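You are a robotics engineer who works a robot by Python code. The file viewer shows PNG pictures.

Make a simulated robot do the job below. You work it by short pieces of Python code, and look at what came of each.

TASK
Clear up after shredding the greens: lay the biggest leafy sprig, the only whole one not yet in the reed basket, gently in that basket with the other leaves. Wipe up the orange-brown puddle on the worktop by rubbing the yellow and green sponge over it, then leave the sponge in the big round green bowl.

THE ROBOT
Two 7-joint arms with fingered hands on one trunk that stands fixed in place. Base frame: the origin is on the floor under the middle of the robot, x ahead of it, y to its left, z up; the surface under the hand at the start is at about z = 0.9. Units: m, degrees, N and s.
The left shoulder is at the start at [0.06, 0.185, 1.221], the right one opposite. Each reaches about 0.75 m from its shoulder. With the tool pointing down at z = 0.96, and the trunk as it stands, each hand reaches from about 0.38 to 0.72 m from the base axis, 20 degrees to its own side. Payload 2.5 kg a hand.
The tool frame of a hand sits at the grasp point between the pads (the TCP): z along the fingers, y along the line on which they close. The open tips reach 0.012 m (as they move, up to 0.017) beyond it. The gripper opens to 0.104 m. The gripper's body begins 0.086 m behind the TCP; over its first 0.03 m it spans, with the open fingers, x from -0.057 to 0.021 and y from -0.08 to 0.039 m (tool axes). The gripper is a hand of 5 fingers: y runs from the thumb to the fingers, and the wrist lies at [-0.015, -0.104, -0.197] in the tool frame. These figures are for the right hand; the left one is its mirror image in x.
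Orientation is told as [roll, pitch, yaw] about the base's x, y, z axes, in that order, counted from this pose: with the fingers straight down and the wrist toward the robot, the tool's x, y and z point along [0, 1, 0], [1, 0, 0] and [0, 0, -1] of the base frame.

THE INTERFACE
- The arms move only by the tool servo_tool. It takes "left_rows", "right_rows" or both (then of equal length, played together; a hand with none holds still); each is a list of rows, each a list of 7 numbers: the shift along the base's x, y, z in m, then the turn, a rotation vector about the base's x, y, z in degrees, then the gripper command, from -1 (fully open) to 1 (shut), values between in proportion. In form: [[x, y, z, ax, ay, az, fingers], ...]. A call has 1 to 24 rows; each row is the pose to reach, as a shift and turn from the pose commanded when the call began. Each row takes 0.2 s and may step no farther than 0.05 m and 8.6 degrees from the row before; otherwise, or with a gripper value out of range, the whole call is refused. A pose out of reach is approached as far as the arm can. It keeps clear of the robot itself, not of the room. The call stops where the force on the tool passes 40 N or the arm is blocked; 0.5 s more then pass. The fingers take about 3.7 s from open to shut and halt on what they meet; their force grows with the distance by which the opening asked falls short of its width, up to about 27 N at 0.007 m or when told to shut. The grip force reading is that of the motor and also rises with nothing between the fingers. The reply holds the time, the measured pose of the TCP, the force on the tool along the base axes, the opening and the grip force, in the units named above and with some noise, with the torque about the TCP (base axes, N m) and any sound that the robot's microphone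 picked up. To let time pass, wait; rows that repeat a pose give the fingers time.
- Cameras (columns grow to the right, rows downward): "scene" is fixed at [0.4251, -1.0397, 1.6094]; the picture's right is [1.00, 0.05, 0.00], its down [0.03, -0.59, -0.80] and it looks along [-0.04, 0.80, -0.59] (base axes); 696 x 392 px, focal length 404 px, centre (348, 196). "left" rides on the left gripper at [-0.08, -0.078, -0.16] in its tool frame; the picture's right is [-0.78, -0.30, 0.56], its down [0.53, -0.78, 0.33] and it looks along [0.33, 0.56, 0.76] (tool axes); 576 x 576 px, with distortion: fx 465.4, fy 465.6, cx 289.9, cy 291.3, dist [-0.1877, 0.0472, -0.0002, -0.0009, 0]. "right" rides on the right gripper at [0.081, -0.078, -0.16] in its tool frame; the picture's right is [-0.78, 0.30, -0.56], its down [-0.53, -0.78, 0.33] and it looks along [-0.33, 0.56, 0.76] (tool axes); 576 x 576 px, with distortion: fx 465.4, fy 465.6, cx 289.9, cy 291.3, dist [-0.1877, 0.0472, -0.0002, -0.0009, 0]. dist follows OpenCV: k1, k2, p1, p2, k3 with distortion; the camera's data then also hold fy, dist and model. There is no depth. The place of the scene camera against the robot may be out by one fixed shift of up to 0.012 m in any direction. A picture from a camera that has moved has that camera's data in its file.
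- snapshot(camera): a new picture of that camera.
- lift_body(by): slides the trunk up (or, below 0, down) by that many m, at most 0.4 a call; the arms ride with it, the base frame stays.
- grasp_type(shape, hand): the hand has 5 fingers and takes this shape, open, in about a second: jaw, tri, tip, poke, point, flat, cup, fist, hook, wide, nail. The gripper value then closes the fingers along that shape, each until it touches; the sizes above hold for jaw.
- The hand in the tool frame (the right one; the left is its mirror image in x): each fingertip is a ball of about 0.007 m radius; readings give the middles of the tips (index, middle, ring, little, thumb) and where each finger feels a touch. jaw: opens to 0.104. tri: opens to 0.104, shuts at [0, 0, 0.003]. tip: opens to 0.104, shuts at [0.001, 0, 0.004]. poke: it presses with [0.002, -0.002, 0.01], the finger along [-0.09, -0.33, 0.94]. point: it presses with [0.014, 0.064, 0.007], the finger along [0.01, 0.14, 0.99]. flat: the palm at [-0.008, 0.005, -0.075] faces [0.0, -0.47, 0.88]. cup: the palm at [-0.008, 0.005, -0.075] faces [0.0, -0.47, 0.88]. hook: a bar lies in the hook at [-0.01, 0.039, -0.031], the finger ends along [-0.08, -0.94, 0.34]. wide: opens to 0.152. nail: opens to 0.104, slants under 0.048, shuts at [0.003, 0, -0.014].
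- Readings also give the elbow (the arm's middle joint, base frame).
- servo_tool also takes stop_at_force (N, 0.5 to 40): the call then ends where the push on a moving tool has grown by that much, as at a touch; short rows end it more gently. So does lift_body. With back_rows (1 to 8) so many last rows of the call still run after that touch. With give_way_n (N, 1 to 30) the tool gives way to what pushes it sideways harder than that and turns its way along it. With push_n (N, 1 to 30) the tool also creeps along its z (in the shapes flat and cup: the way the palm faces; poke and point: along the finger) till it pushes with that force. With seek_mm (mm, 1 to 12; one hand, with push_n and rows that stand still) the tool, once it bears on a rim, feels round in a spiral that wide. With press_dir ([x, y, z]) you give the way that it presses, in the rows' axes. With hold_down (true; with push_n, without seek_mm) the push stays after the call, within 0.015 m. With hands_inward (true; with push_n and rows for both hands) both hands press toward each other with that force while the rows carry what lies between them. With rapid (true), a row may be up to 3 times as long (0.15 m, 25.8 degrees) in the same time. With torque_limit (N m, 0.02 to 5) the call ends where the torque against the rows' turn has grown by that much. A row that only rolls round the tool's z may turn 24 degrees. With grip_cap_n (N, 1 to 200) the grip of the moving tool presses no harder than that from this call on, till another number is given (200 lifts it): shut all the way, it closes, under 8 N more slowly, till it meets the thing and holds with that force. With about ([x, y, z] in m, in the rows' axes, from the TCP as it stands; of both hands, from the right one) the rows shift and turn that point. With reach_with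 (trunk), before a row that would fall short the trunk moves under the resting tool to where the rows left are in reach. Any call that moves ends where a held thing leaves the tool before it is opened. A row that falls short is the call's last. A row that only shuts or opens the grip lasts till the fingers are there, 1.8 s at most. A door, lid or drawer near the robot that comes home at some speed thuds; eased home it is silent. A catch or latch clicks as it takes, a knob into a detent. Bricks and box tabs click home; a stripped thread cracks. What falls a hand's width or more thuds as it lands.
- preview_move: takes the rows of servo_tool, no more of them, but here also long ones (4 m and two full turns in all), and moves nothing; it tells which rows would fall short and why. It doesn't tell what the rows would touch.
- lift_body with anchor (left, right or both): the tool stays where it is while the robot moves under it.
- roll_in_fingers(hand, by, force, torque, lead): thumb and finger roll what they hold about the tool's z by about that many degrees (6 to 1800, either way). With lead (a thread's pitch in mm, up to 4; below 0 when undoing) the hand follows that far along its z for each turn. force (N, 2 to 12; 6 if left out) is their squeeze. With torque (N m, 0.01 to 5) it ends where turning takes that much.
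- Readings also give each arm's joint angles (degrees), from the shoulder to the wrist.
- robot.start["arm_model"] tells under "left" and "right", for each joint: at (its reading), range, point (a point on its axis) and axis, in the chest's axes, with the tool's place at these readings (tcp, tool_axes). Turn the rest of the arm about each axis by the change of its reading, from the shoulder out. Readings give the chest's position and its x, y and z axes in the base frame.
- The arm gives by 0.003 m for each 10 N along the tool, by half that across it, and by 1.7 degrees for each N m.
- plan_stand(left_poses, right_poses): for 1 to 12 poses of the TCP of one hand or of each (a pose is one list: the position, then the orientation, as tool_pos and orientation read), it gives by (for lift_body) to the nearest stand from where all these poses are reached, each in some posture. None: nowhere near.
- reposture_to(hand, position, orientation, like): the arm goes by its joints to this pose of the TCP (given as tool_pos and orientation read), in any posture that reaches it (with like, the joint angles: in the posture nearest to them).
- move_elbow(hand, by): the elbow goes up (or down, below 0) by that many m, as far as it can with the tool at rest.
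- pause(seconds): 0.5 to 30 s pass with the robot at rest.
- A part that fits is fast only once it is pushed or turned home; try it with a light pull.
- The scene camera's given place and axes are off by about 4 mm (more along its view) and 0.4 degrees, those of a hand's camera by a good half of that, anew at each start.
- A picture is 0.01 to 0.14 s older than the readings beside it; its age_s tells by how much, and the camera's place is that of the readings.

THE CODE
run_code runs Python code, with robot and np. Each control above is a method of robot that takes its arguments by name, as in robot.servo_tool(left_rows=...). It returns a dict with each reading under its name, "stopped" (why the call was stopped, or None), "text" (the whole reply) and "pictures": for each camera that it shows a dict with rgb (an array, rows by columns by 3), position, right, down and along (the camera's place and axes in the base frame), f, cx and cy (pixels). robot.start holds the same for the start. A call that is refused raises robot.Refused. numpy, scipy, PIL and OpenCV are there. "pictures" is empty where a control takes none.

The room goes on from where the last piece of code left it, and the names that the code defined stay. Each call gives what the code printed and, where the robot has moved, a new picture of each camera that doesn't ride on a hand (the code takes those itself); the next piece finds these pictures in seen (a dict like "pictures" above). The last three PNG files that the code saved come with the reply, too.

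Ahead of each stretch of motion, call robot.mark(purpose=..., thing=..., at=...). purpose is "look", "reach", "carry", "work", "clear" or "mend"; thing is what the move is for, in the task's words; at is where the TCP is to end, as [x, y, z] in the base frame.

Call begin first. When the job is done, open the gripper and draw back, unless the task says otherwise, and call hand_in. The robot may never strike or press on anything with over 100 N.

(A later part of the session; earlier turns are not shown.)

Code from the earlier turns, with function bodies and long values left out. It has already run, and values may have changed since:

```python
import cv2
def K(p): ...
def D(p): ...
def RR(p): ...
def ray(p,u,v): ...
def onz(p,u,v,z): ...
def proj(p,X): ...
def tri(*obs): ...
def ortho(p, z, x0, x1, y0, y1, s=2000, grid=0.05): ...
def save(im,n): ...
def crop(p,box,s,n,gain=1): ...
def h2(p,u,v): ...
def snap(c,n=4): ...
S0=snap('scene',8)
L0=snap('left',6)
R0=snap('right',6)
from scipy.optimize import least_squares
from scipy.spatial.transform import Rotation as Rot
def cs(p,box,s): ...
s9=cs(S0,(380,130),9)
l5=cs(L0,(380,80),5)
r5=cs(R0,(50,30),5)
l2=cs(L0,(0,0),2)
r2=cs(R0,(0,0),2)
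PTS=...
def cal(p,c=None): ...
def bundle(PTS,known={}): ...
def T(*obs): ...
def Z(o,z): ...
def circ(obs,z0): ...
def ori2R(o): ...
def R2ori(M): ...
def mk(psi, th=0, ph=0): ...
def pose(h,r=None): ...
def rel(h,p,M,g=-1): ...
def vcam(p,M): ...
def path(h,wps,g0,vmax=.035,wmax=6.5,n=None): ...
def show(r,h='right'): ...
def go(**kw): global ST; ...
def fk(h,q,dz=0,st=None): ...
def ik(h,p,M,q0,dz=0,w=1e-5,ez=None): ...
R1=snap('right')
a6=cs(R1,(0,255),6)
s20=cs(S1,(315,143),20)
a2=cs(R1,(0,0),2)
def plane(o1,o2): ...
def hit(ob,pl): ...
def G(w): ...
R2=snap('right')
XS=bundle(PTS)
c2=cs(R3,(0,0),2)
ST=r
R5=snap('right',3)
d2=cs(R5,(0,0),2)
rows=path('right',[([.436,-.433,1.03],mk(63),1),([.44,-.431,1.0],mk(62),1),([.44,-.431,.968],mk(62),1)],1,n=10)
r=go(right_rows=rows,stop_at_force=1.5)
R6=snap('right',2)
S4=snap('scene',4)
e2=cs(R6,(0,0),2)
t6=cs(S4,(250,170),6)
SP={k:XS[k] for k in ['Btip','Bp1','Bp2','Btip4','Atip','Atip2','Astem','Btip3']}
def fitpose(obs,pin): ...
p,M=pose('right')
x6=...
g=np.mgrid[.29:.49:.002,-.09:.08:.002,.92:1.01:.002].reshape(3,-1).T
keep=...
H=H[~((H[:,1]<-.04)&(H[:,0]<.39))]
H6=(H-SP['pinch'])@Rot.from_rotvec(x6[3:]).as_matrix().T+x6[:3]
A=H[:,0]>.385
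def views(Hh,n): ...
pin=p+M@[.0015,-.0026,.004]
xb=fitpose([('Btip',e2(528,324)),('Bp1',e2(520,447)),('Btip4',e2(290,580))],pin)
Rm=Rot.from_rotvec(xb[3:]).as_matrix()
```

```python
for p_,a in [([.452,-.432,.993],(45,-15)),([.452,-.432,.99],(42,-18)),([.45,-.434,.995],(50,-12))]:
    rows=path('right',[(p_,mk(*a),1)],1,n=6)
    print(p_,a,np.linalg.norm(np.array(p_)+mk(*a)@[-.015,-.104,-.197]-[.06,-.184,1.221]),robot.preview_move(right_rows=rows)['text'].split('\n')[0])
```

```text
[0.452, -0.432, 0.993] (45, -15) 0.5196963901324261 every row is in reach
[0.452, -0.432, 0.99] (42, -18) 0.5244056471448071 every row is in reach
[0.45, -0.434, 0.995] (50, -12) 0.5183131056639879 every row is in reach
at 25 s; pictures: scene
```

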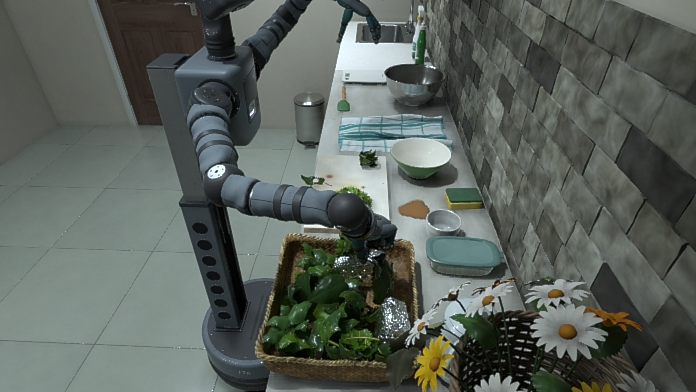

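```python
robot.mark(purpose="carry",thing="biggest leafy sprig",at=[.452,-.432,.992])
r=go(right_rows=path('right',[([.452,-.433,.992],mk(45,-14),1)],1,n=6),stop_at_force=1.5);show(r)
R7=snap('right',2);R7['name']='R';crop(R7,(0,0,576,576),2,'r.png',1.4)
S5=snap('scene',4);S5['name']='S';crop(S5,(320,225,420,325),10,'s.png',1.7)
```

```text
stopped stopped in row 6 (right hand): the force on the tool changed by as much as was asked; the commanded pose now lies on the row's line, as far along as the tool got clock 26.9
  right_tool_pos [0.4516, -0.4334, 0.9942]
  right_orientation [13.0, 0.2, 46.6]
  right_ft_force [0.3, -0.4, 0.5]
  right_torque [0.01, 0.01, 0.01]
  right_gripper_width 0.0002
  right_grip_force 4.3
  right_shape tip
  right_fingertips [[0.0019, 0.0041, 0.0038], [-0.0089, -0.004, -0.0538], [-0.0256, -0.0047, -0.0619], [-0.0359, -0.0064, -0.0668], [0.0008, -0.0102, 0.0028]]
  right_touch [[0.0025, -0.0015, 0.0023], None, None, None, [0.0006, -0.004, 0.0038]]
  right_joint angles [69.3, 59.8, -52.0, 35.4, 106.7, -93.1, -68.5]
  right_elbow [0.2034, -0.4092, 1.1812]
  right joints allow a turn about the tool's z of [180.0, 0.0]
  chest position [0.0031, 0.0, 1.221]
at 27 s; pictures: scene, r.png, s.png
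```

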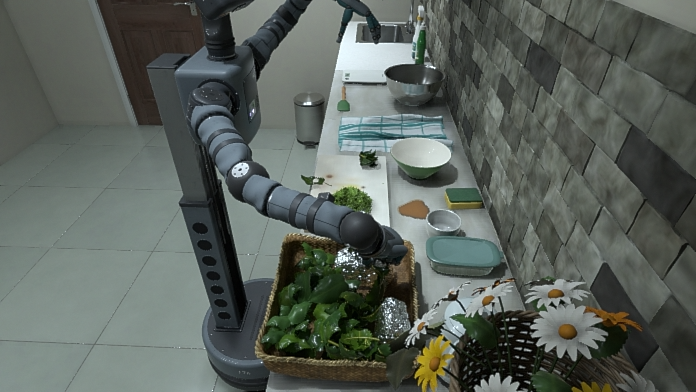

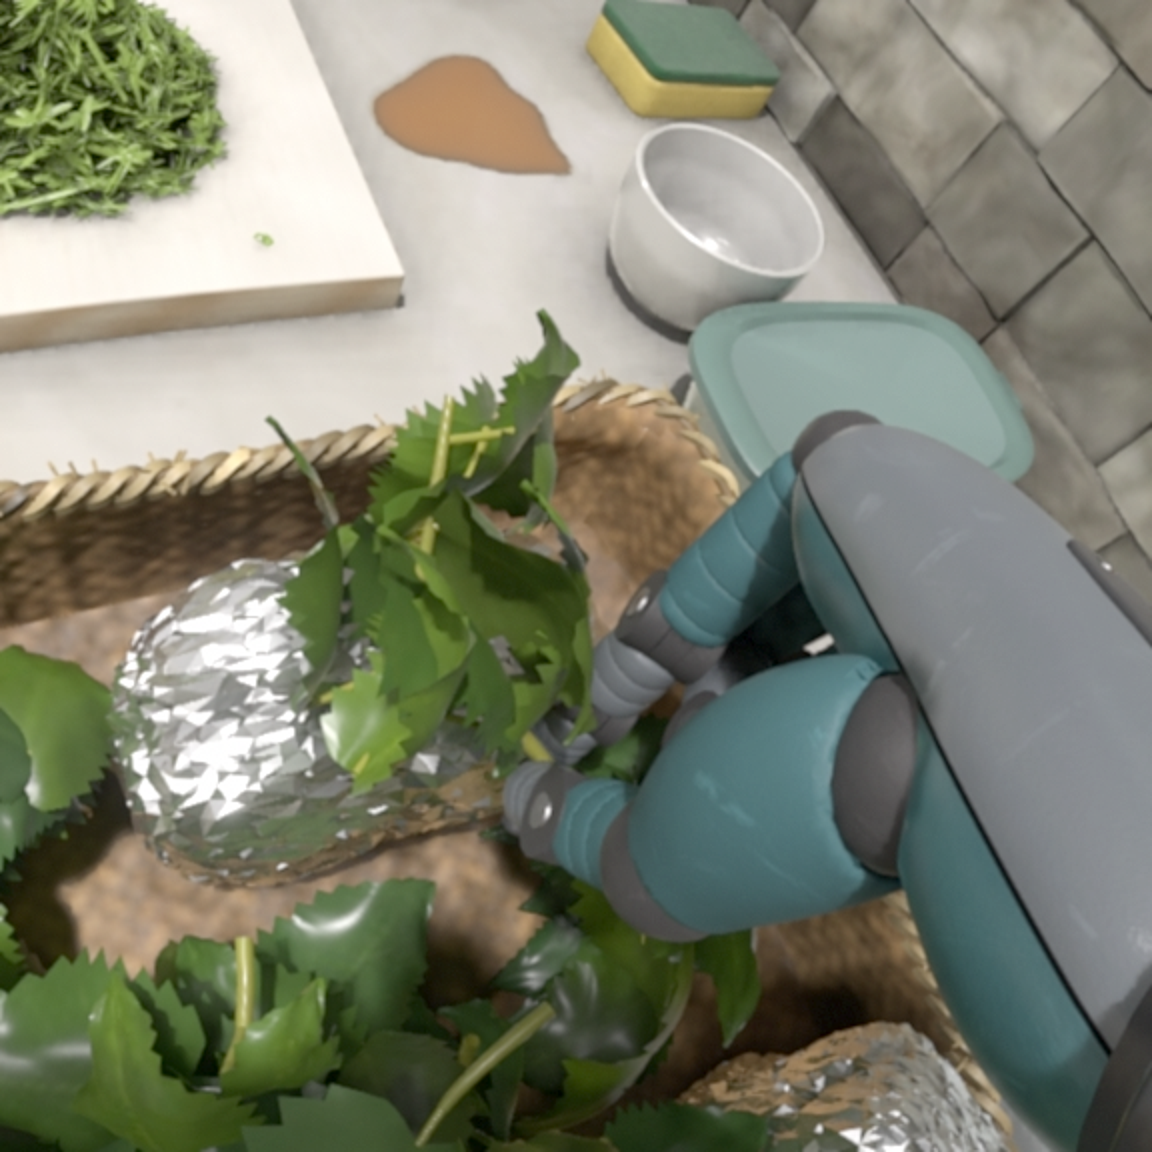

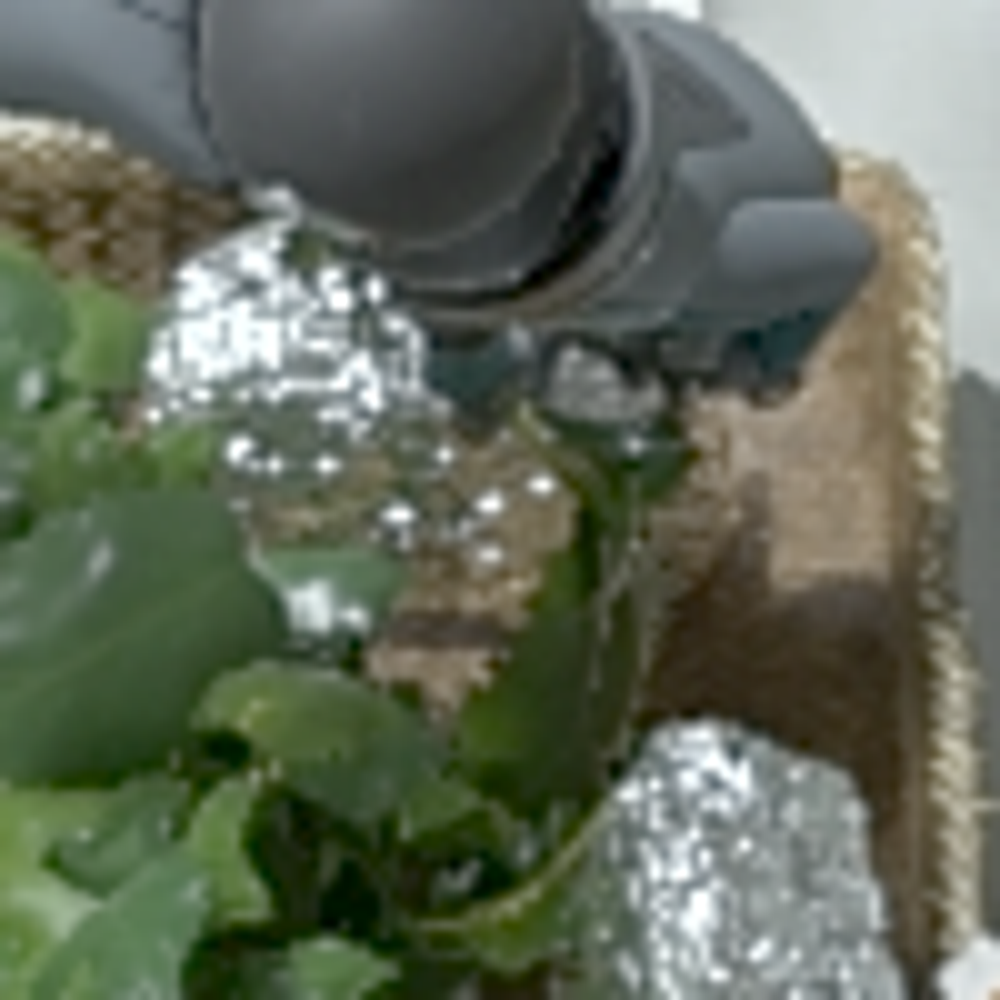

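```python
robot.mark(purpose="clear",thing="biggest leafy sprig",at=[.452,-.433,.994])
r=go(right_rows=[[0,0,0,0,0,0,G(.045)]]);show(r)
import time;time.sleep(1.0)
R8=snap('right',2);R8['name']='R';crop(R8,(0,0,576,576),2,'r.png',1.4)
S6=snap('scene',4);S6['name']='S';crop(S6,(320,225,420,325),10,'s.png',1.7)
```

```text
stopped None clock 28.8
  right_tool_pos [0.4515, -0.4335, 0.9941]
  right_orientation [13.0, 0.2, 46.6]
  right_ft_force [-0.2, 0.2, 0.5]
  right_mean force [0.15, -0.04, 0.08]
  right_torque [-0.03, 0.0, -0.02]
  right_gripper_width 0.044
  right_grip_force 0.1
  right_shape tip
  right_fingertips [[0.0001, 0.0296, 0.0044], [-0.009, -0.0041, -0.0479], [-0.0247, -0.0075, -0.0558], [-0.0371, -0.0083, -0.0612], [-0.0006, -0.0309, 0.0035]]
  right_joint angles [69.3, 59.8, -52.0, 35.5, 106.7, -93.1, -68.6]
  right_elbow [0.2031, -0.4124, 1.181]
  right joints allow a turn about the tool's z of [180.0, 0.0]
  chest position [0.0032, 0.0, 1.221]
at 29 s; pictures: scene, r.png, s.png
```

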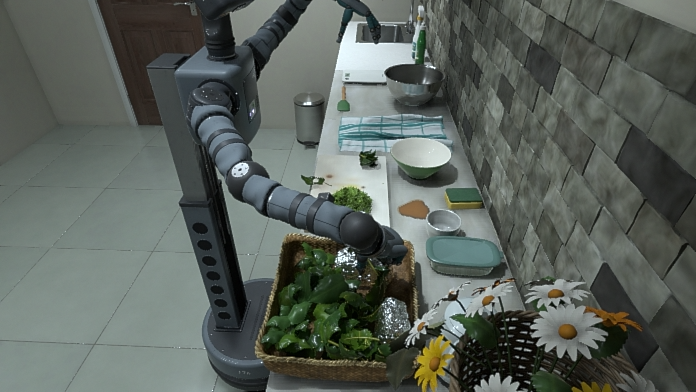

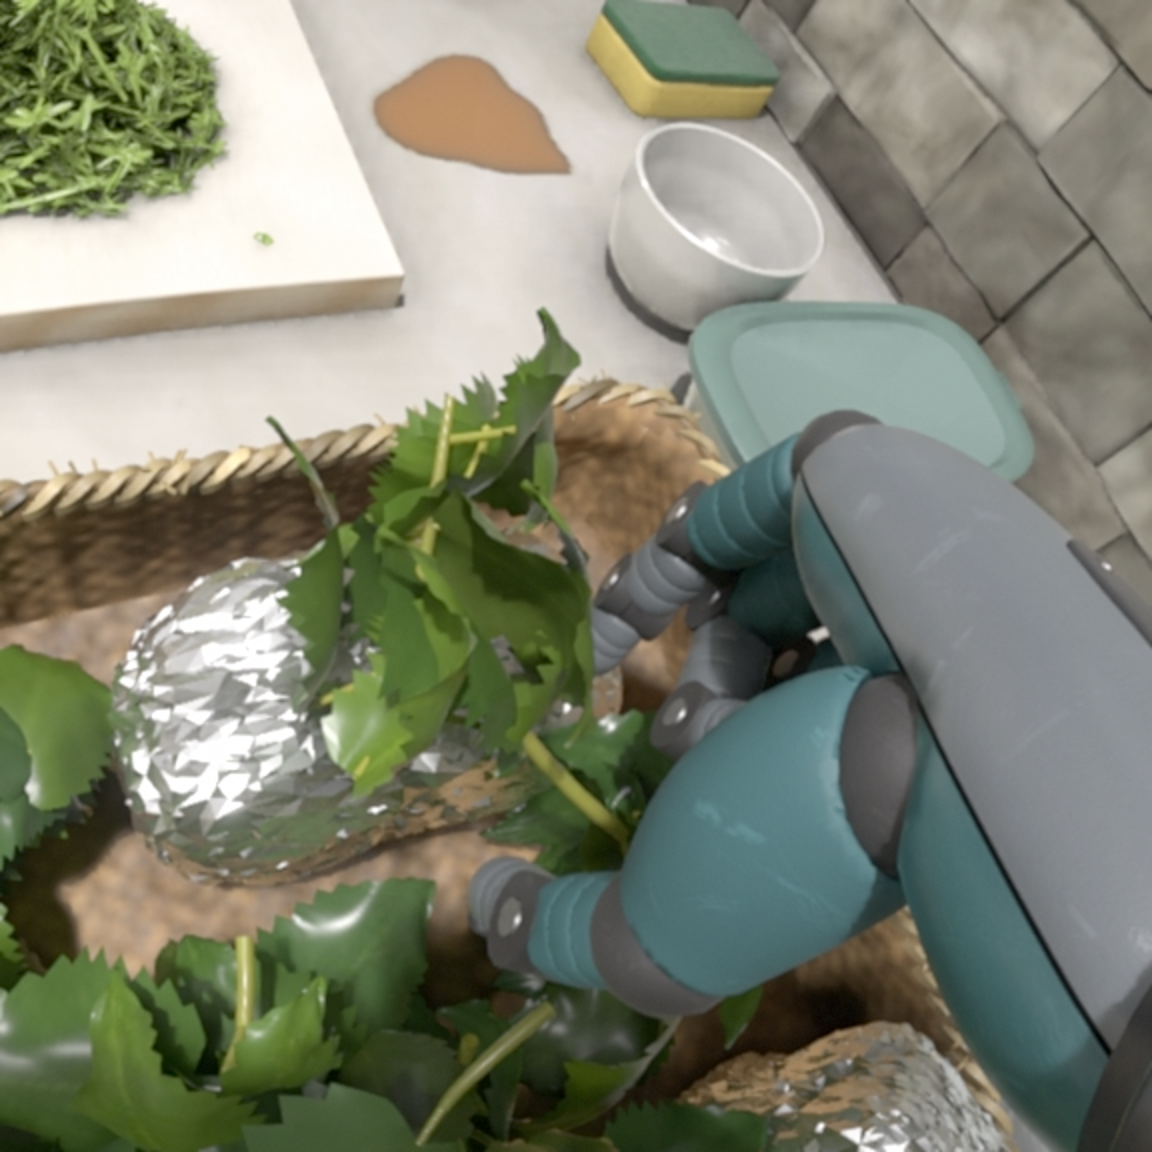

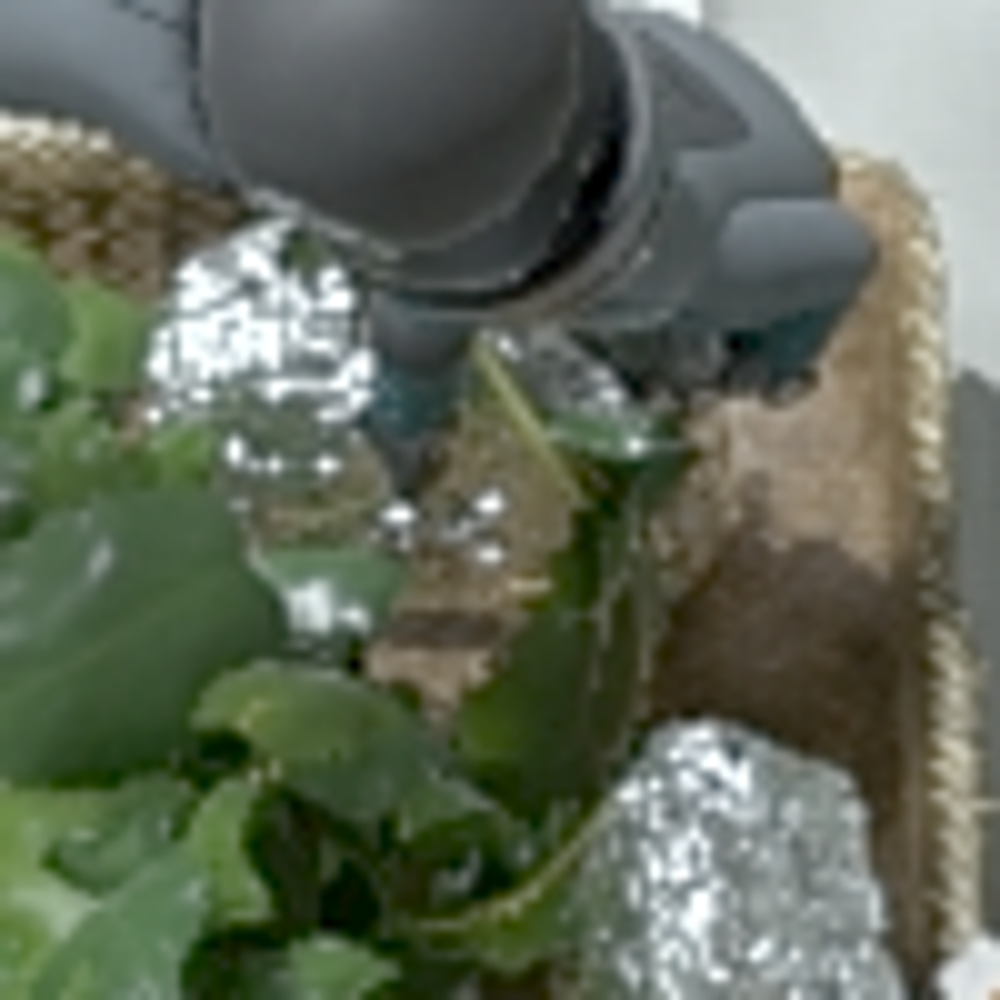

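```python
d6=cs(R5,(250,80),6);f2=cs(R7,(0,0),2)
PTS['W1'][0].append(d6(1168,303));PTS['W2'][0].append(d6(1255,637));PTS['W3'][0].append(d6(1102,712))
PTS['W2'][0].append(f2(837,95));PTS['W3'][0].append(f2(794,146));PTS['W4'][0].append(f2(884,270))
PTS['snr'][0].append(d6(862,420));PTS['snl'][0].append(d6(810,186));PTS['sfl'][0].append(d6(1084,318));PTS['sfr'][0].append(d6(1146,548))
PTS['bfr'][0].extend([d6(94,662),f2(404,275),e2(514,306)]);PTS['bnr'][0].append(d2(1,208))
PTS['c1'][0].append(d2(515,66));PTS['c2'][0].extend([d2(441,308),f2(264,239),e2(406,228)]);PTS['c5'][0].extend([d2(180,143),e2(84,51)])
XS=bundle(PTS)
np.set_printoptions(precision=4)
print('bowl',circ([s9(98,195),s9(641,225),s9(350,68),s9(390,337),s9(200,298),s9(560,125),l2(585,610),l2(895,555),l2(770,423),l2(715,747),l2(850,680),l2(640,480),r2(160,125),r2(20,252),r2(110,25),a2(416,265),a2(515,167),a2(738,395),a2(640,218),d2(831,80),d2(800,113)],.98))
print('cup',circ([s9(417,800),s9(733,825),s9(565,712),s9(590,915),r5(748,875),r5(885,750),r5(1107,980),r5(965,1108),r5(820,1040),l5(826,250),l5(950,382),l5(950,75),f2(635,160),f2(685,122),f2(823,235),f2(765,278)],.95))
def puddle(q,z=.902):
    im=ortho(cal(q),z,.49,.69,-.22,-.02,2000,0).astype(float)
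    m=(im[...,0]>1.2*im[...,1])&(im[...,0]>1.5*im[...,2]);i,j=np.nonzero(m)
    return np.stack([.69-i/2000,-.02-j/2000],1)
for q in (R0,L0,R5,R7):
    a=puddle(q);print(a.min(0),a.max(0),a.mean(0),len(a)/4e2)
save(np.hstack([ortho(cal(q),.902,.48,.82,-.3,0.02,2000,.02) for q in (R0,R7)]),'o.png')
```

```text
cost 65.27911015668822 planes {'top': np.float64(0.9065), 'board': np.float64(0.9219), 'sp': np.float64(0.9352), 'wall': np.float64(0.7863)} -0.002877816664721844 [0.002 0.001 0.002 0.002 0.013]
S [ 0.004 -0.004 -0.008] [-0.247 -0.099  0.262]
L [-0.001  0.003  0.001] [-0.208 -0.095 -0.227]
R [-0.002 -0.002  0.001] [ 0.302 -0.625  0.014]
W1 [ 0.786 -0.039  0.944] [0.3, 0.7, 0.8, 1.1]
W2 [ 0.787 -0.134  0.946] [1.0, 0.2, 0.6, 0.3, 0.9]
W3 [ 0.785 -0.133  0.906] [1.0, 0.4, 2.2, 1.6, 1.4]
W4 [ 0.785 -0.232  0.907] [0.7, 2.1, 0.3]
snr [ 0.676 -0.119  0.935] [0.6, 0.6, 0.3, 0.1]
snl [ 0.671 -0.056  0.935] [0.7, 0.4, 0.5, 0.7]
sfl [ 0.763 -0.05   0.936] [1.0, 0.5, 0.2, 1.3]
sfr [ 0.769 -0.112  0.935] [0.4, 0.9, 0.7, 0.7]
bfl [0.503 0.142 0.922] [0.1, 0.1, 0.1]
bfr [ 0.503 -0.235  0.921] [0.8, 0.6, 1.1, 0.2, 1.0]
bnr [ 0.276 -0.238  0.921] [0.3, 0.4, 0.4]
c1 [ 0.49  -0.022  0.922] [0.3, 0.4, 0.1, 0.1]
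c2 [ 0.455 -0.216  0.924] [0.3, 0.2, 1.5, 0.3, 1.2]
pt [ 0.62  -0.162  0.906] [0.9, 1.1]
c4 [0.302 0.01  0.922] [0.2, 0.4, 0.5]
c5 [ 0.331 -0.178  0.922] [1.1, 1.1, 0.7, 2.1]
Atip [0.395 0.004 0.961] [0.5, 0.2, 0.2]
Ap1 [ 0.437 -0.002  0.974] [0.2, 0.2]
Ap2 [ 0.442 -0.02   0.973] [0.0, 0.0]
Ap3 [ 0.453 -0.028  0.967] [0.4, 0.8, 1.5]
Atip2 [0.443 0.018 0.968] [0.4, 0.6]
Btip [0.313 0.044 0.992] [0.1, 0.4, 0.8, 0.4]
Bp1 [0.328 0.031 0.983] [0.5, 0.3, 0.3]
Bp2 [0.323 0.012 0.965] [0.2, 0.4, 0.4]
Btip3 [0.354 0.059 0.971] [0.0, 0.0]
Btip4 [ 0.306 -0.003  0.961] [0.8, 0.4, 0.2, 0.3]
Ctip1 [0.454 0.123 0.96 ] [0.2, 0.2, 0.4]
Ctip2 [0.466 0.111 0.966] [0.1, 0.2, 0.2]
Cst [0.415 0.101 0.951] [0.5, 0.2, 0.2]
Bdark [ 0.375 -0.012  0.956] [0.4, 0.5, 0.6]
Astem [ 0.414 -0.017  0.989] [0.5, 0.7]
c7 [ 0.403 -0.019  0.922] [0.4, 0.4]
c8 [ 0.39  -0.011  0.922] [0.2, 0.3]
c9 [ 0.379 -0.065  0.922] [0.7, 1.1]
Dst [ 0.336 -0.045  0.923] [0.6, 0.8, 0.2]
bowl (array([0.6041, 0.0623, 0.9885, 0.0939]), np.float64(0.0022715064025904536))
cup (array([ 0.6365, -0.237 ,  0.9616,  0.0446]), np.float64(0.0015310688362655672))
[ 0.532  -0.1665] [ 0.627 -0.075] [ 0.5807 -0.123 ] 56.8775
[ 0.5305 -0.2045] [ 0.685 -0.057] [ 0.5798 -0.1218] 57.56
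[ 0.5315 -0.16  ] [ 0.619  -0.0735] [ 0.5796 -0.1205] 56.485
[ 0.532  -0.1595] [ 0.62  -0.073] [ 0.5805 -0.1201] 56.585
at 29 s; pictures: o.png
```

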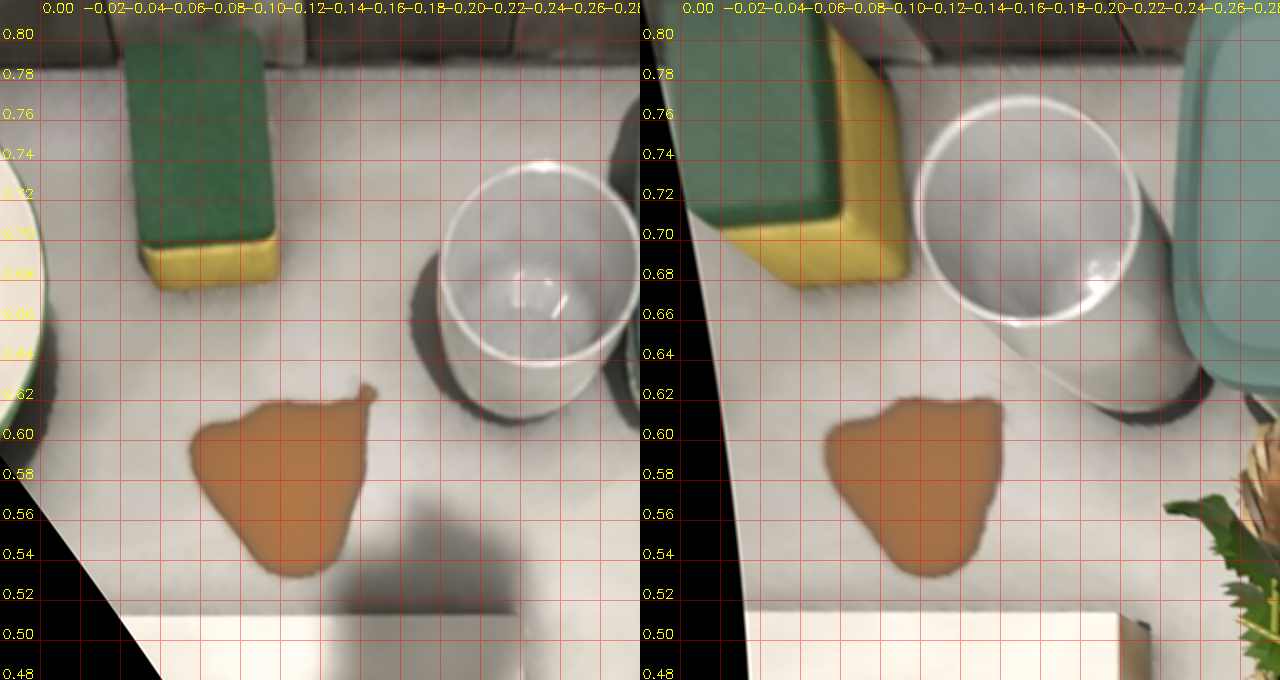

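```python
g2=cs(R8,(0,0),2)
p,M=pose('right')
x8=fitpose([('Btip',g2(543,308)),('Btip4',g2(268,417)),('spike',g2(725,1045))],p+M@[.0015,-.0026,.004])
Hs=H[((H[:,0]<.385)&(H[:,1]>-.035)&(H[:,2]<.997)&(H[:,0]>.303))|((H[:,0]>=.385)&(H[:,1]<.03)&(H[:,1]>-.075)&(H[:,2]<.997))][::5]
H8=(Hs-SP['pinch'])@Rot.from_rotvec(x8[3:]).as_matrix().T+x8[:3];print(H8.min(0),H8.max(0))
PG=np.array([.705,-.085,.923]);MG=mk(86,41)
wps=[([.468,-.448,1.025],mk(42,-7),G(.05)),([.485,-.452,1.085],mk(44,0),G(.06)),([.53,-.39,1.12],mk(54,12),-.5),([.62,-.22,1.10],mk(74,31),-1),(PG+[-.004,0,.125],MG,-1)]
rows=path('right',wps,G(.045),vmax=.034)
print(len(rows),robot.preview_move(right_rows=rows)['text'])
def seg(a,b,X):
    t=np.clip((X-a)@(b-a)/((b-a)@(b-a)),0,1);return np.linalg.norm(X-a-t[:,None]*(b-a),axis=1).min()
q=np.array(ST['right_joint angles'])
caps=[([0,.03,.004],[0,.045,-.035],.008),([0,.045,-.035],[.005,.025,-.075],.011),([0,-.031,.003],[0,-.043,-.03],.009),([0,-.043,-.03],[0,-.035,-.09],.018),([-.01,.0,-.09],[-.015,-.06,-.135],.035),([.081,-.078,-.16],[0,-.07,-.15],.025)]
for row in [[0]*7]+rows:
    pp=p+row[:3];MM=Rot.from_rotvec(row[3:6],degrees=True).as_matrix()@M
    Xl=(H8-pp)@MM
    q,e,ea,pts=ik('right',pp,MM,q)
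    print(pp.round(3),[round(seg(np.array(a),np.array(b),Xl)-r_,3).item() for a,b,r_ in caps],round(seg(pts[3],pts[5],H8)-.045,3),q.round(),pts[3].round(3))
```

```text
151.8103989472925 [ 0.451  -0.4274  1.0088] [-21.4738  35.8739 -47.7544]
[ 0.3692 -0.533   0.9317] [ 0.5107 -0.3438  1.0663]
19 every row is in reach
right fingertips at the last pose, as now bent (base frame): [[0.706, -0.055, 1.045], [0.676, -0.086, 1.09], [0.683, -0.09, 1.106], [0.688, -0.091, 1.119], [0.701, -0.115, 1.046]]
[ 0.452 -0.434  0.994] [0.011, 0.011, 0.006, -0.003, 0.0, 0.07] 0.106 [ 71.  58. -53.  31. 105. -94. -71.] [ 0.213 -0.404  1.182]
[ 0.457 -0.439  1.003] [0.01, 0.019, 0.002, -0.005, 0.01, 0.08] 0.116 [ 71.  59. -52.  34. 105. -92. -68.] [ 0.207 -0.408  1.185]
[ 0.467 -0.448  1.022] [0.008, 0.036, -0.006, -0.006, 0.029, 0.099] 0.134 [ 73.  61. -52.  38. 104. -89. -65.] [ 0.2   -0.413  1.191]
[ 0.476 -0.451  1.054] [0.028, 0.059, -0.008, 0.013, 0.061, 0.129] 0.16 [ 78.  62. -52.  40. 101. -90. -64.] [ 0.201 -0.414  1.203]
[ 0.484 -0.452  1.083] [0.054, 0.084, 0.019, 0.041, 0.091, 0.157] 0.183 [ 83.  61. -53.  40.  98. -92. -64.] [ 0.206 -0.412  1.216]
[ 0.498 -0.44   1.102] [0.075, 0.105, 0.043, 0.061, 0.114, 0.172] 0.189 [ 85.  60. -53.  44.  96. -91. -64.] [ 0.209 -0.41   1.22 ]
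[ 0.517 -0.412  1.116] [0.096, 0.127, 0.071, 0.084, 0.129, 0.174] 0.186 [ 85.  59. -53.  51.  95. -89. -62.] [ 0.213 -0.407  1.22 ]
[ 0.534 -0.384  1.12 ] [0.111, 0.14, 0.085, 0.093, 0.138, 0.169] 0.179 [ 84.  57. -53.  56.  95. -86. -62.] [ 0.219 -0.403  1.217]
[ 0.549 -0.358  1.119] [0.125, 0.151, 0.097, 0.102, 0.146, 0.163] 0.171 [ 83.  56. -53.  60.  94. -82. -62.] [ 0.224 -0.399  1.213]
[ 0.564 -0.33   1.117] [0.143, 0.165, 0.108, 0.111, 0.155, 0.157] 0.163 [ 82.  54. -53.  63.  93. -79. -62.] [ 0.231 -0.393  1.209]
[ 0.578 -0.301  1.113] [0.163, 0.183, 0.122, 0.121, 0.165, 0.154] 0.155 [ 81.  52. -54.  66.  92. -75. -63.] [ 0.24  -0.385  1.204]
[ 0.592 -0.273  1.109] [0.184, 0.201, 0.141, 0.135, 0.175, 0.154] 0.148 [ 80.  49. -54.  67.  90. -72. -64.] [ 0.249 -0.376  1.2  ]
[ 0.607 -0.244  1.104] [0.208, 0.218, 0.161, 0.152, 0.184, 0.157] 0.143 [ 80.  45. -55.  67.  89. -69. -65.] [ 0.26  -0.364  1.196]
[ 0.622 -0.217  1.099] [0.233, 0.237, 0.181, 0.172, 0.194, 0.161] 0.138 [ 79.  41. -56.  65.  88. -67. -68.] [ 0.272 -0.35   1.193]
[ 0.637 -0.191  1.093] [0.259, 0.256, 0.202, 0.193, 0.204, 0.166] 0.136 [ 79.  37. -56.  62.  87. -64. -71.] [ 0.283 -0.333  1.189]
[ 0.652 -0.165  1.084] [0.285, 0.275, 0.224, 0.215, 0.214, 0.171] 0.136 [ 79.  32. -57.  58.  86. -61. -74.] [ 0.294 -0.314  1.186]
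[ 0.667 -0.139  1.074] [0.311, 0.295, 0.247, 0.238, 0.226, 0.177] 0.139 [ 79.  27. -57.  53.  86. -58. -79.] [ 0.305 -0.292  1.183]
[ 0.683 -0.114  1.063] [0.338, 0.316, 0.272, 0.261, 0.24, 0.186] 0.149 [ 79.  21. -57.  45.  87. -56. -85.] [ 0.315 -0.266  1.181]
[ 0.695 -0.095  1.053] [0.359, 0.333, 0.291, 0.278, 0.252, 0.195] 0.161 [ 79.  16. -56.  37.  88. -54. -91.] [ 0.322 -0.241  1.183]
[ 0.701 -0.085  1.048] [0.37, 0.341, 0.301, 0.286, 0.258, 0.2] 0.17 [ 80.  12. -56.  31.  88. -53. -95.] [ 0.325 -0.225  1.185]
at 29 s; pictures: scene
```

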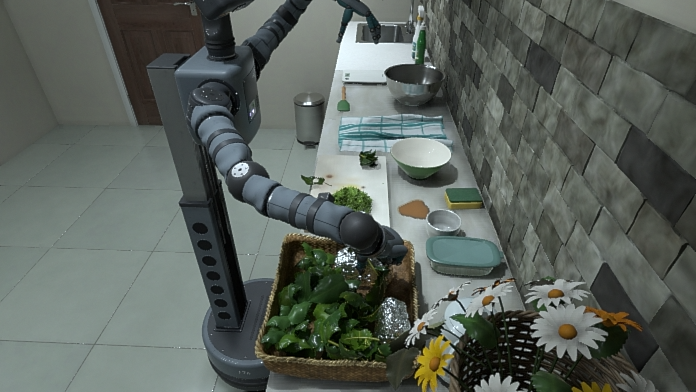

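```python
pin=p+M@[.0015,-.0026,.004];pl8=plane(g2(530,742),g2(625,836));pls=plane(cs(S6,(320,225),10)(478,345),cs(S6,(320,225),10)(578,498))
def f(x):
    Rm=Rot.from_rotvec(x[3:]).as_matrix();r=list((x[:3]-pin)/.002)
    for k,(q,u,v) in [('Btip',g2(543,308)),('Btip4',g2(268,417))]: r+=list((proj(cal(q),Rm@(SP[k]-SP['pinch'])+x[:3])[0]-[u,v])/3)
    X=Rm@(np.array([.399,-.014,.970])-SP['pinch'])+x[:3]
    return r+[(X-pl8[0])@pl8[1]/.002,(X-pls[0])@pls[1]/.003]
s=least_squares(f,np.r_[pin,0,.8,-.5]);x8=s.x;print(s.cost,x8[:3],np.degrees(x8[3:]))
Rm=Rot.from_rotvec(x8[3:]).as_matrix()
for k in SP:
    X=Rm@(SP[k]-SP['pinch'])+x8[:3];print(k,X,proj(cal(R8),X)[0]*2+1)
H8=(Hs-SP['pinch'])@Rm.T+x8[:3];print(H8.min(0),H8.max(0))
for row in [[0]*7]+rows[:6]:
    pp=p+row[:3];MM=Rot.from_rotvec(row[3:6],degrees=True).as_matrix()@M
    Xl=(H8-pp)@MM
    print(pp.round(3),[round(seg(np.array(a),np.array(b),Xl)-r_,3).item() for a,b,r_ in caps])
```

```text
30.754714760050074 [ 0.4446 -0.4246  0.9958] [ -1.7274  30.591  -54.0743]
Btip [ 0.4653 -0.3472  1.0362] [534.1884 299.9193]
Bp1 [ 0.4579 -0.3642  1.0252] [515.9401 401.5987]
Bp2 [ 0.4331 -0.3682  1.0157] [398.8475 461.9358]
Btip4 [ 0.4118 -0.3626  1.0227] [290.4068 434.3748]
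Atip [ 0.4588 -0.4273  0.9828] [564.5703 747.7474]
Atip2 [ 0.4951 -0.4584  0.9649] [709.9366 837.5514]
Astem [ 0.464  -0.4608  1.0049] [693.0515 861.4595]
Btip3 [ 0.4863 -0.3657  0.9967] [582.8419 462.6407]
spike [ 0.4142 -0.4843  1.005 ] [ 519.5665 1091.3078]
pinch [ 0.4446 -0.4246  0.9958] [523.0472 738.1626]
[ 0.3692 -0.5193  0.9174] [ 0.5017 -0.3342  1.054 ]
[ 0.452 -0.434  0.994] [0.012, 0.016, -0.005, -0.013, 0.03, 0.09]
[ 0.457 -0.439  1.003] [0.013, 0.025, -0.007, -0.012, 0.039, 0.1]
[ 0.467 -0.448  1.022] [0.019, 0.044, -0.008, 0.007, 0.059, 0.12]
[ 0.476 -0.451  1.054] [0.043, 0.069, 0.02, 0.04, 0.09, 0.151]
[ 0.484 -0.452  1.083] [0.065, 0.096, 0.05, 0.07, 0.117, 0.174]
[ 0.498 -0.44   1.102] [0.084, 0.113, 0.073, 0.091, 0.133, 0.182]
[ 0.517 -0.412  1.116] [0.098, 0.128, 0.088, 0.103, 0.144, 0.185]
at 29 s; pictures: none, as the robot has not moved
```

```python
print([hit(g2(*uv),pls) for uv in [(530,742),(625,836)]])
def f(x):
    Rm=Rot.from_rotvec(x[3:]).as_matrix();r=list((x[:3]-pin)/.002)
    for k,(q,u,v) in [('Btip',g2(543,308))]: r+=list((proj(cal(q),Rm@(SP[k]-SP['pinch'])+x[:3])[0]-[u,v])/3)
    X=Rm@(np.array([.399,-.014,.970])-SP['pinch'])+x[:3]
    return r+[(X-pl8[0])@pl8[1]/.001,(X-pls[0])@pls[1]/.002,(x[:3]-pl8[0])@pl8[1]/.001,(X-x[:3])@pls[1]/.001]
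s=least_squares(f,np.r_[pin,0,.8,-.5]);x8=s.x;print(s.cost,x8[:3],np.degrees(x8[3:]))
Rm=Rot.from_rotvec(x8[3:]).as_matrix()
for k in SP:
    X=Rm@(SP[k]-SP['pinch'])+x8[:3];print(k,X,proj(cal(R8),X)[0]*2+1)
H8=(Hs-SP['pinch'])@Rm.T+x8[:3];print(H8.min(0),H8.max(0))
for row in [[0]*7]+rows[:6]:
    pp=p+row[:3];MM=Rot.from_rotvec(row[3:6],degrees=True).as_matrix()@M
    Xl=(H8-pp)@MM
    print(pp.round(3),[round(seg(np.array(a),np.array(b),Xl)-r_,3).item() for a,b,r_ in caps])
```

```text
[array([ 0.4534, -0.4229,  0.9788]), array([ 0.4801, -0.4493,  0.9519])]
2.3737346614262065 [ 0.4492 -0.431   0.9931] [ -0.2391  50.2956 -27.2178]
Btip [ 0.4545 -0.3629  1.0513] [543.0532 312.9147]
Bp1 [ 0.4502 -0.3785  1.0372] [528.5903 430.5782]
Bp2 [ 0.4265 -0.3901  1.0321] [424.9851 521.2646]
Btip4 [ 0.4078 -0.3955  1.0448] [343.9218 532.9564]
Atip [ 0.4587 -0.4246  0.9773] [550.8479 744.0006]
Atip2 [ 0.4957 -0.4332  0.9432] [634.7231 768.776 ]
Astem [ 0.4814 -0.457   0.9858] [705.9069 833.531 ]
Btip3 [ 0.4669 -0.3619  1.0046] [517.6382 442.5828]
spike [ 0.4451 -0.4983  0.9883] [ 655.4294 1083.5869]
pinch [ 0.4492 -0.431   0.9931] [549.9566 763.352 ]
[ 0.3656 -0.511   0.8998] [ 0.5097 -0.3366  1.0632]
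[ 0.452 -0.434  0.994] [0.012, 0.01, 0.017, 0.016, 0.012, 0.083]
[ 0.457 -0.439  1.003] [0.013, 0.019, 0.016, 0.019, 0.022, 0.091]
[ 0.467 -0.448  1.022] [0.02, 0.037, 0.014, 0.024, 0.04, 0.107]
[ 0.476 -0.451  1.054] [0.033, 0.063, 0.026, 0.036, 0.067, 0.134]
[ 0.484 -0.452  1.083] [0.058, 0.086, 0.042, 0.056, 0.094, 0.159]
[ 0.498 -0.44   1.102] [0.077, 0.104, 0.056, 0.069, 0.112, 0.17]
[ 0.517 -0.412  1.116] [0.095, 0.122, 0.073, 0.082, 0.129, 0.175]
at 29 s; pictures: none, as the robot has not moved
```

```python
robot.mark(purpose="reach",thing="yellow and green sponge",at=PG.tolist())
r=go(right_rows=rows,grip_cap_n=14);show(r)
R9=snap('right',2);R9['name']='R'
if r['stopped'] is None:
    ST=robot.grasp_type(shape='tri',hand='right')
    ST=robot.lift_body(by=-.08);show(ST)
R10=snap('right',3);R10['name']='R';crop(R10,(0,0,576,576),2,'r.png',1.2);crop(R9,(0,0,576,576),2,'r2.png',1.2)
S7=snap('scene',4);S7['name']='S';crop(S7,(250,120,520,380),4.5,'s.png',1.3)
```

```text
stopped None clock 33.6
  right_tool_pos [0.701, -0.0852, 1.0467]
  right_orientation [-41.2, 0.1, 86.2]
  right_ft_force [-0.9, -0.4, -0.4]
  right_torque [-0.01, 0.0, -0.02]
  right_gripper_width 0.0901
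  right_grip_force 0.1
  right_shape tip
  right_fingertips [[-0.0002, 0.0584, 0.0023], [-0.009, -0.0041, -0.0479], [-0.0247, -0.0075, -0.0558], [-0.0371, -0.0083, -0.0612], [-0.0004, -0.0595, 0.0006]]
  right_joint angles [78.6, 14.4, -55.4, 36.3, 86.7, -53.0, -92.5]
  right_elbow [0.3201, -0.2348, 1.1785]
  right joints allow a turn about the tool's z of [140.0, -10.0]
  chest position [0.004, 0.0023, 1.22]
stopped None clock 36.9
  right_tool_pos [0.7004, -0.0857, 0.9675]
  right_orientation [-41.2, 0.1, 86.2]
  right_ft_force [0.0, -0.5, 0.5]
  right_torque [-0.01, 0.01, -0.02]
  right_gripper_width 0.0962
  right_grip_force 0.0
  right_shape tri
  right_fingertips [[0.0093, 0.0567, 0.0031], [-0.0088, 0.0595, 0.0042], [-0.0247, -0.0075, -0.0558], [-0.0371, -0.0083, -0.0612], [-0.0004, -0.0595, 0.0006]]
  right_joint angles [79.0, 14.7, -56.8, 36.6, 88.0, -52.6, -92.2]
  right_elbow [0.3231, -0.2393, 1.1024]
  chest position [0.0047, 0.0011, 1.1405]
at 40 s; pictures: scene, r.png, r2.png, s.png
```

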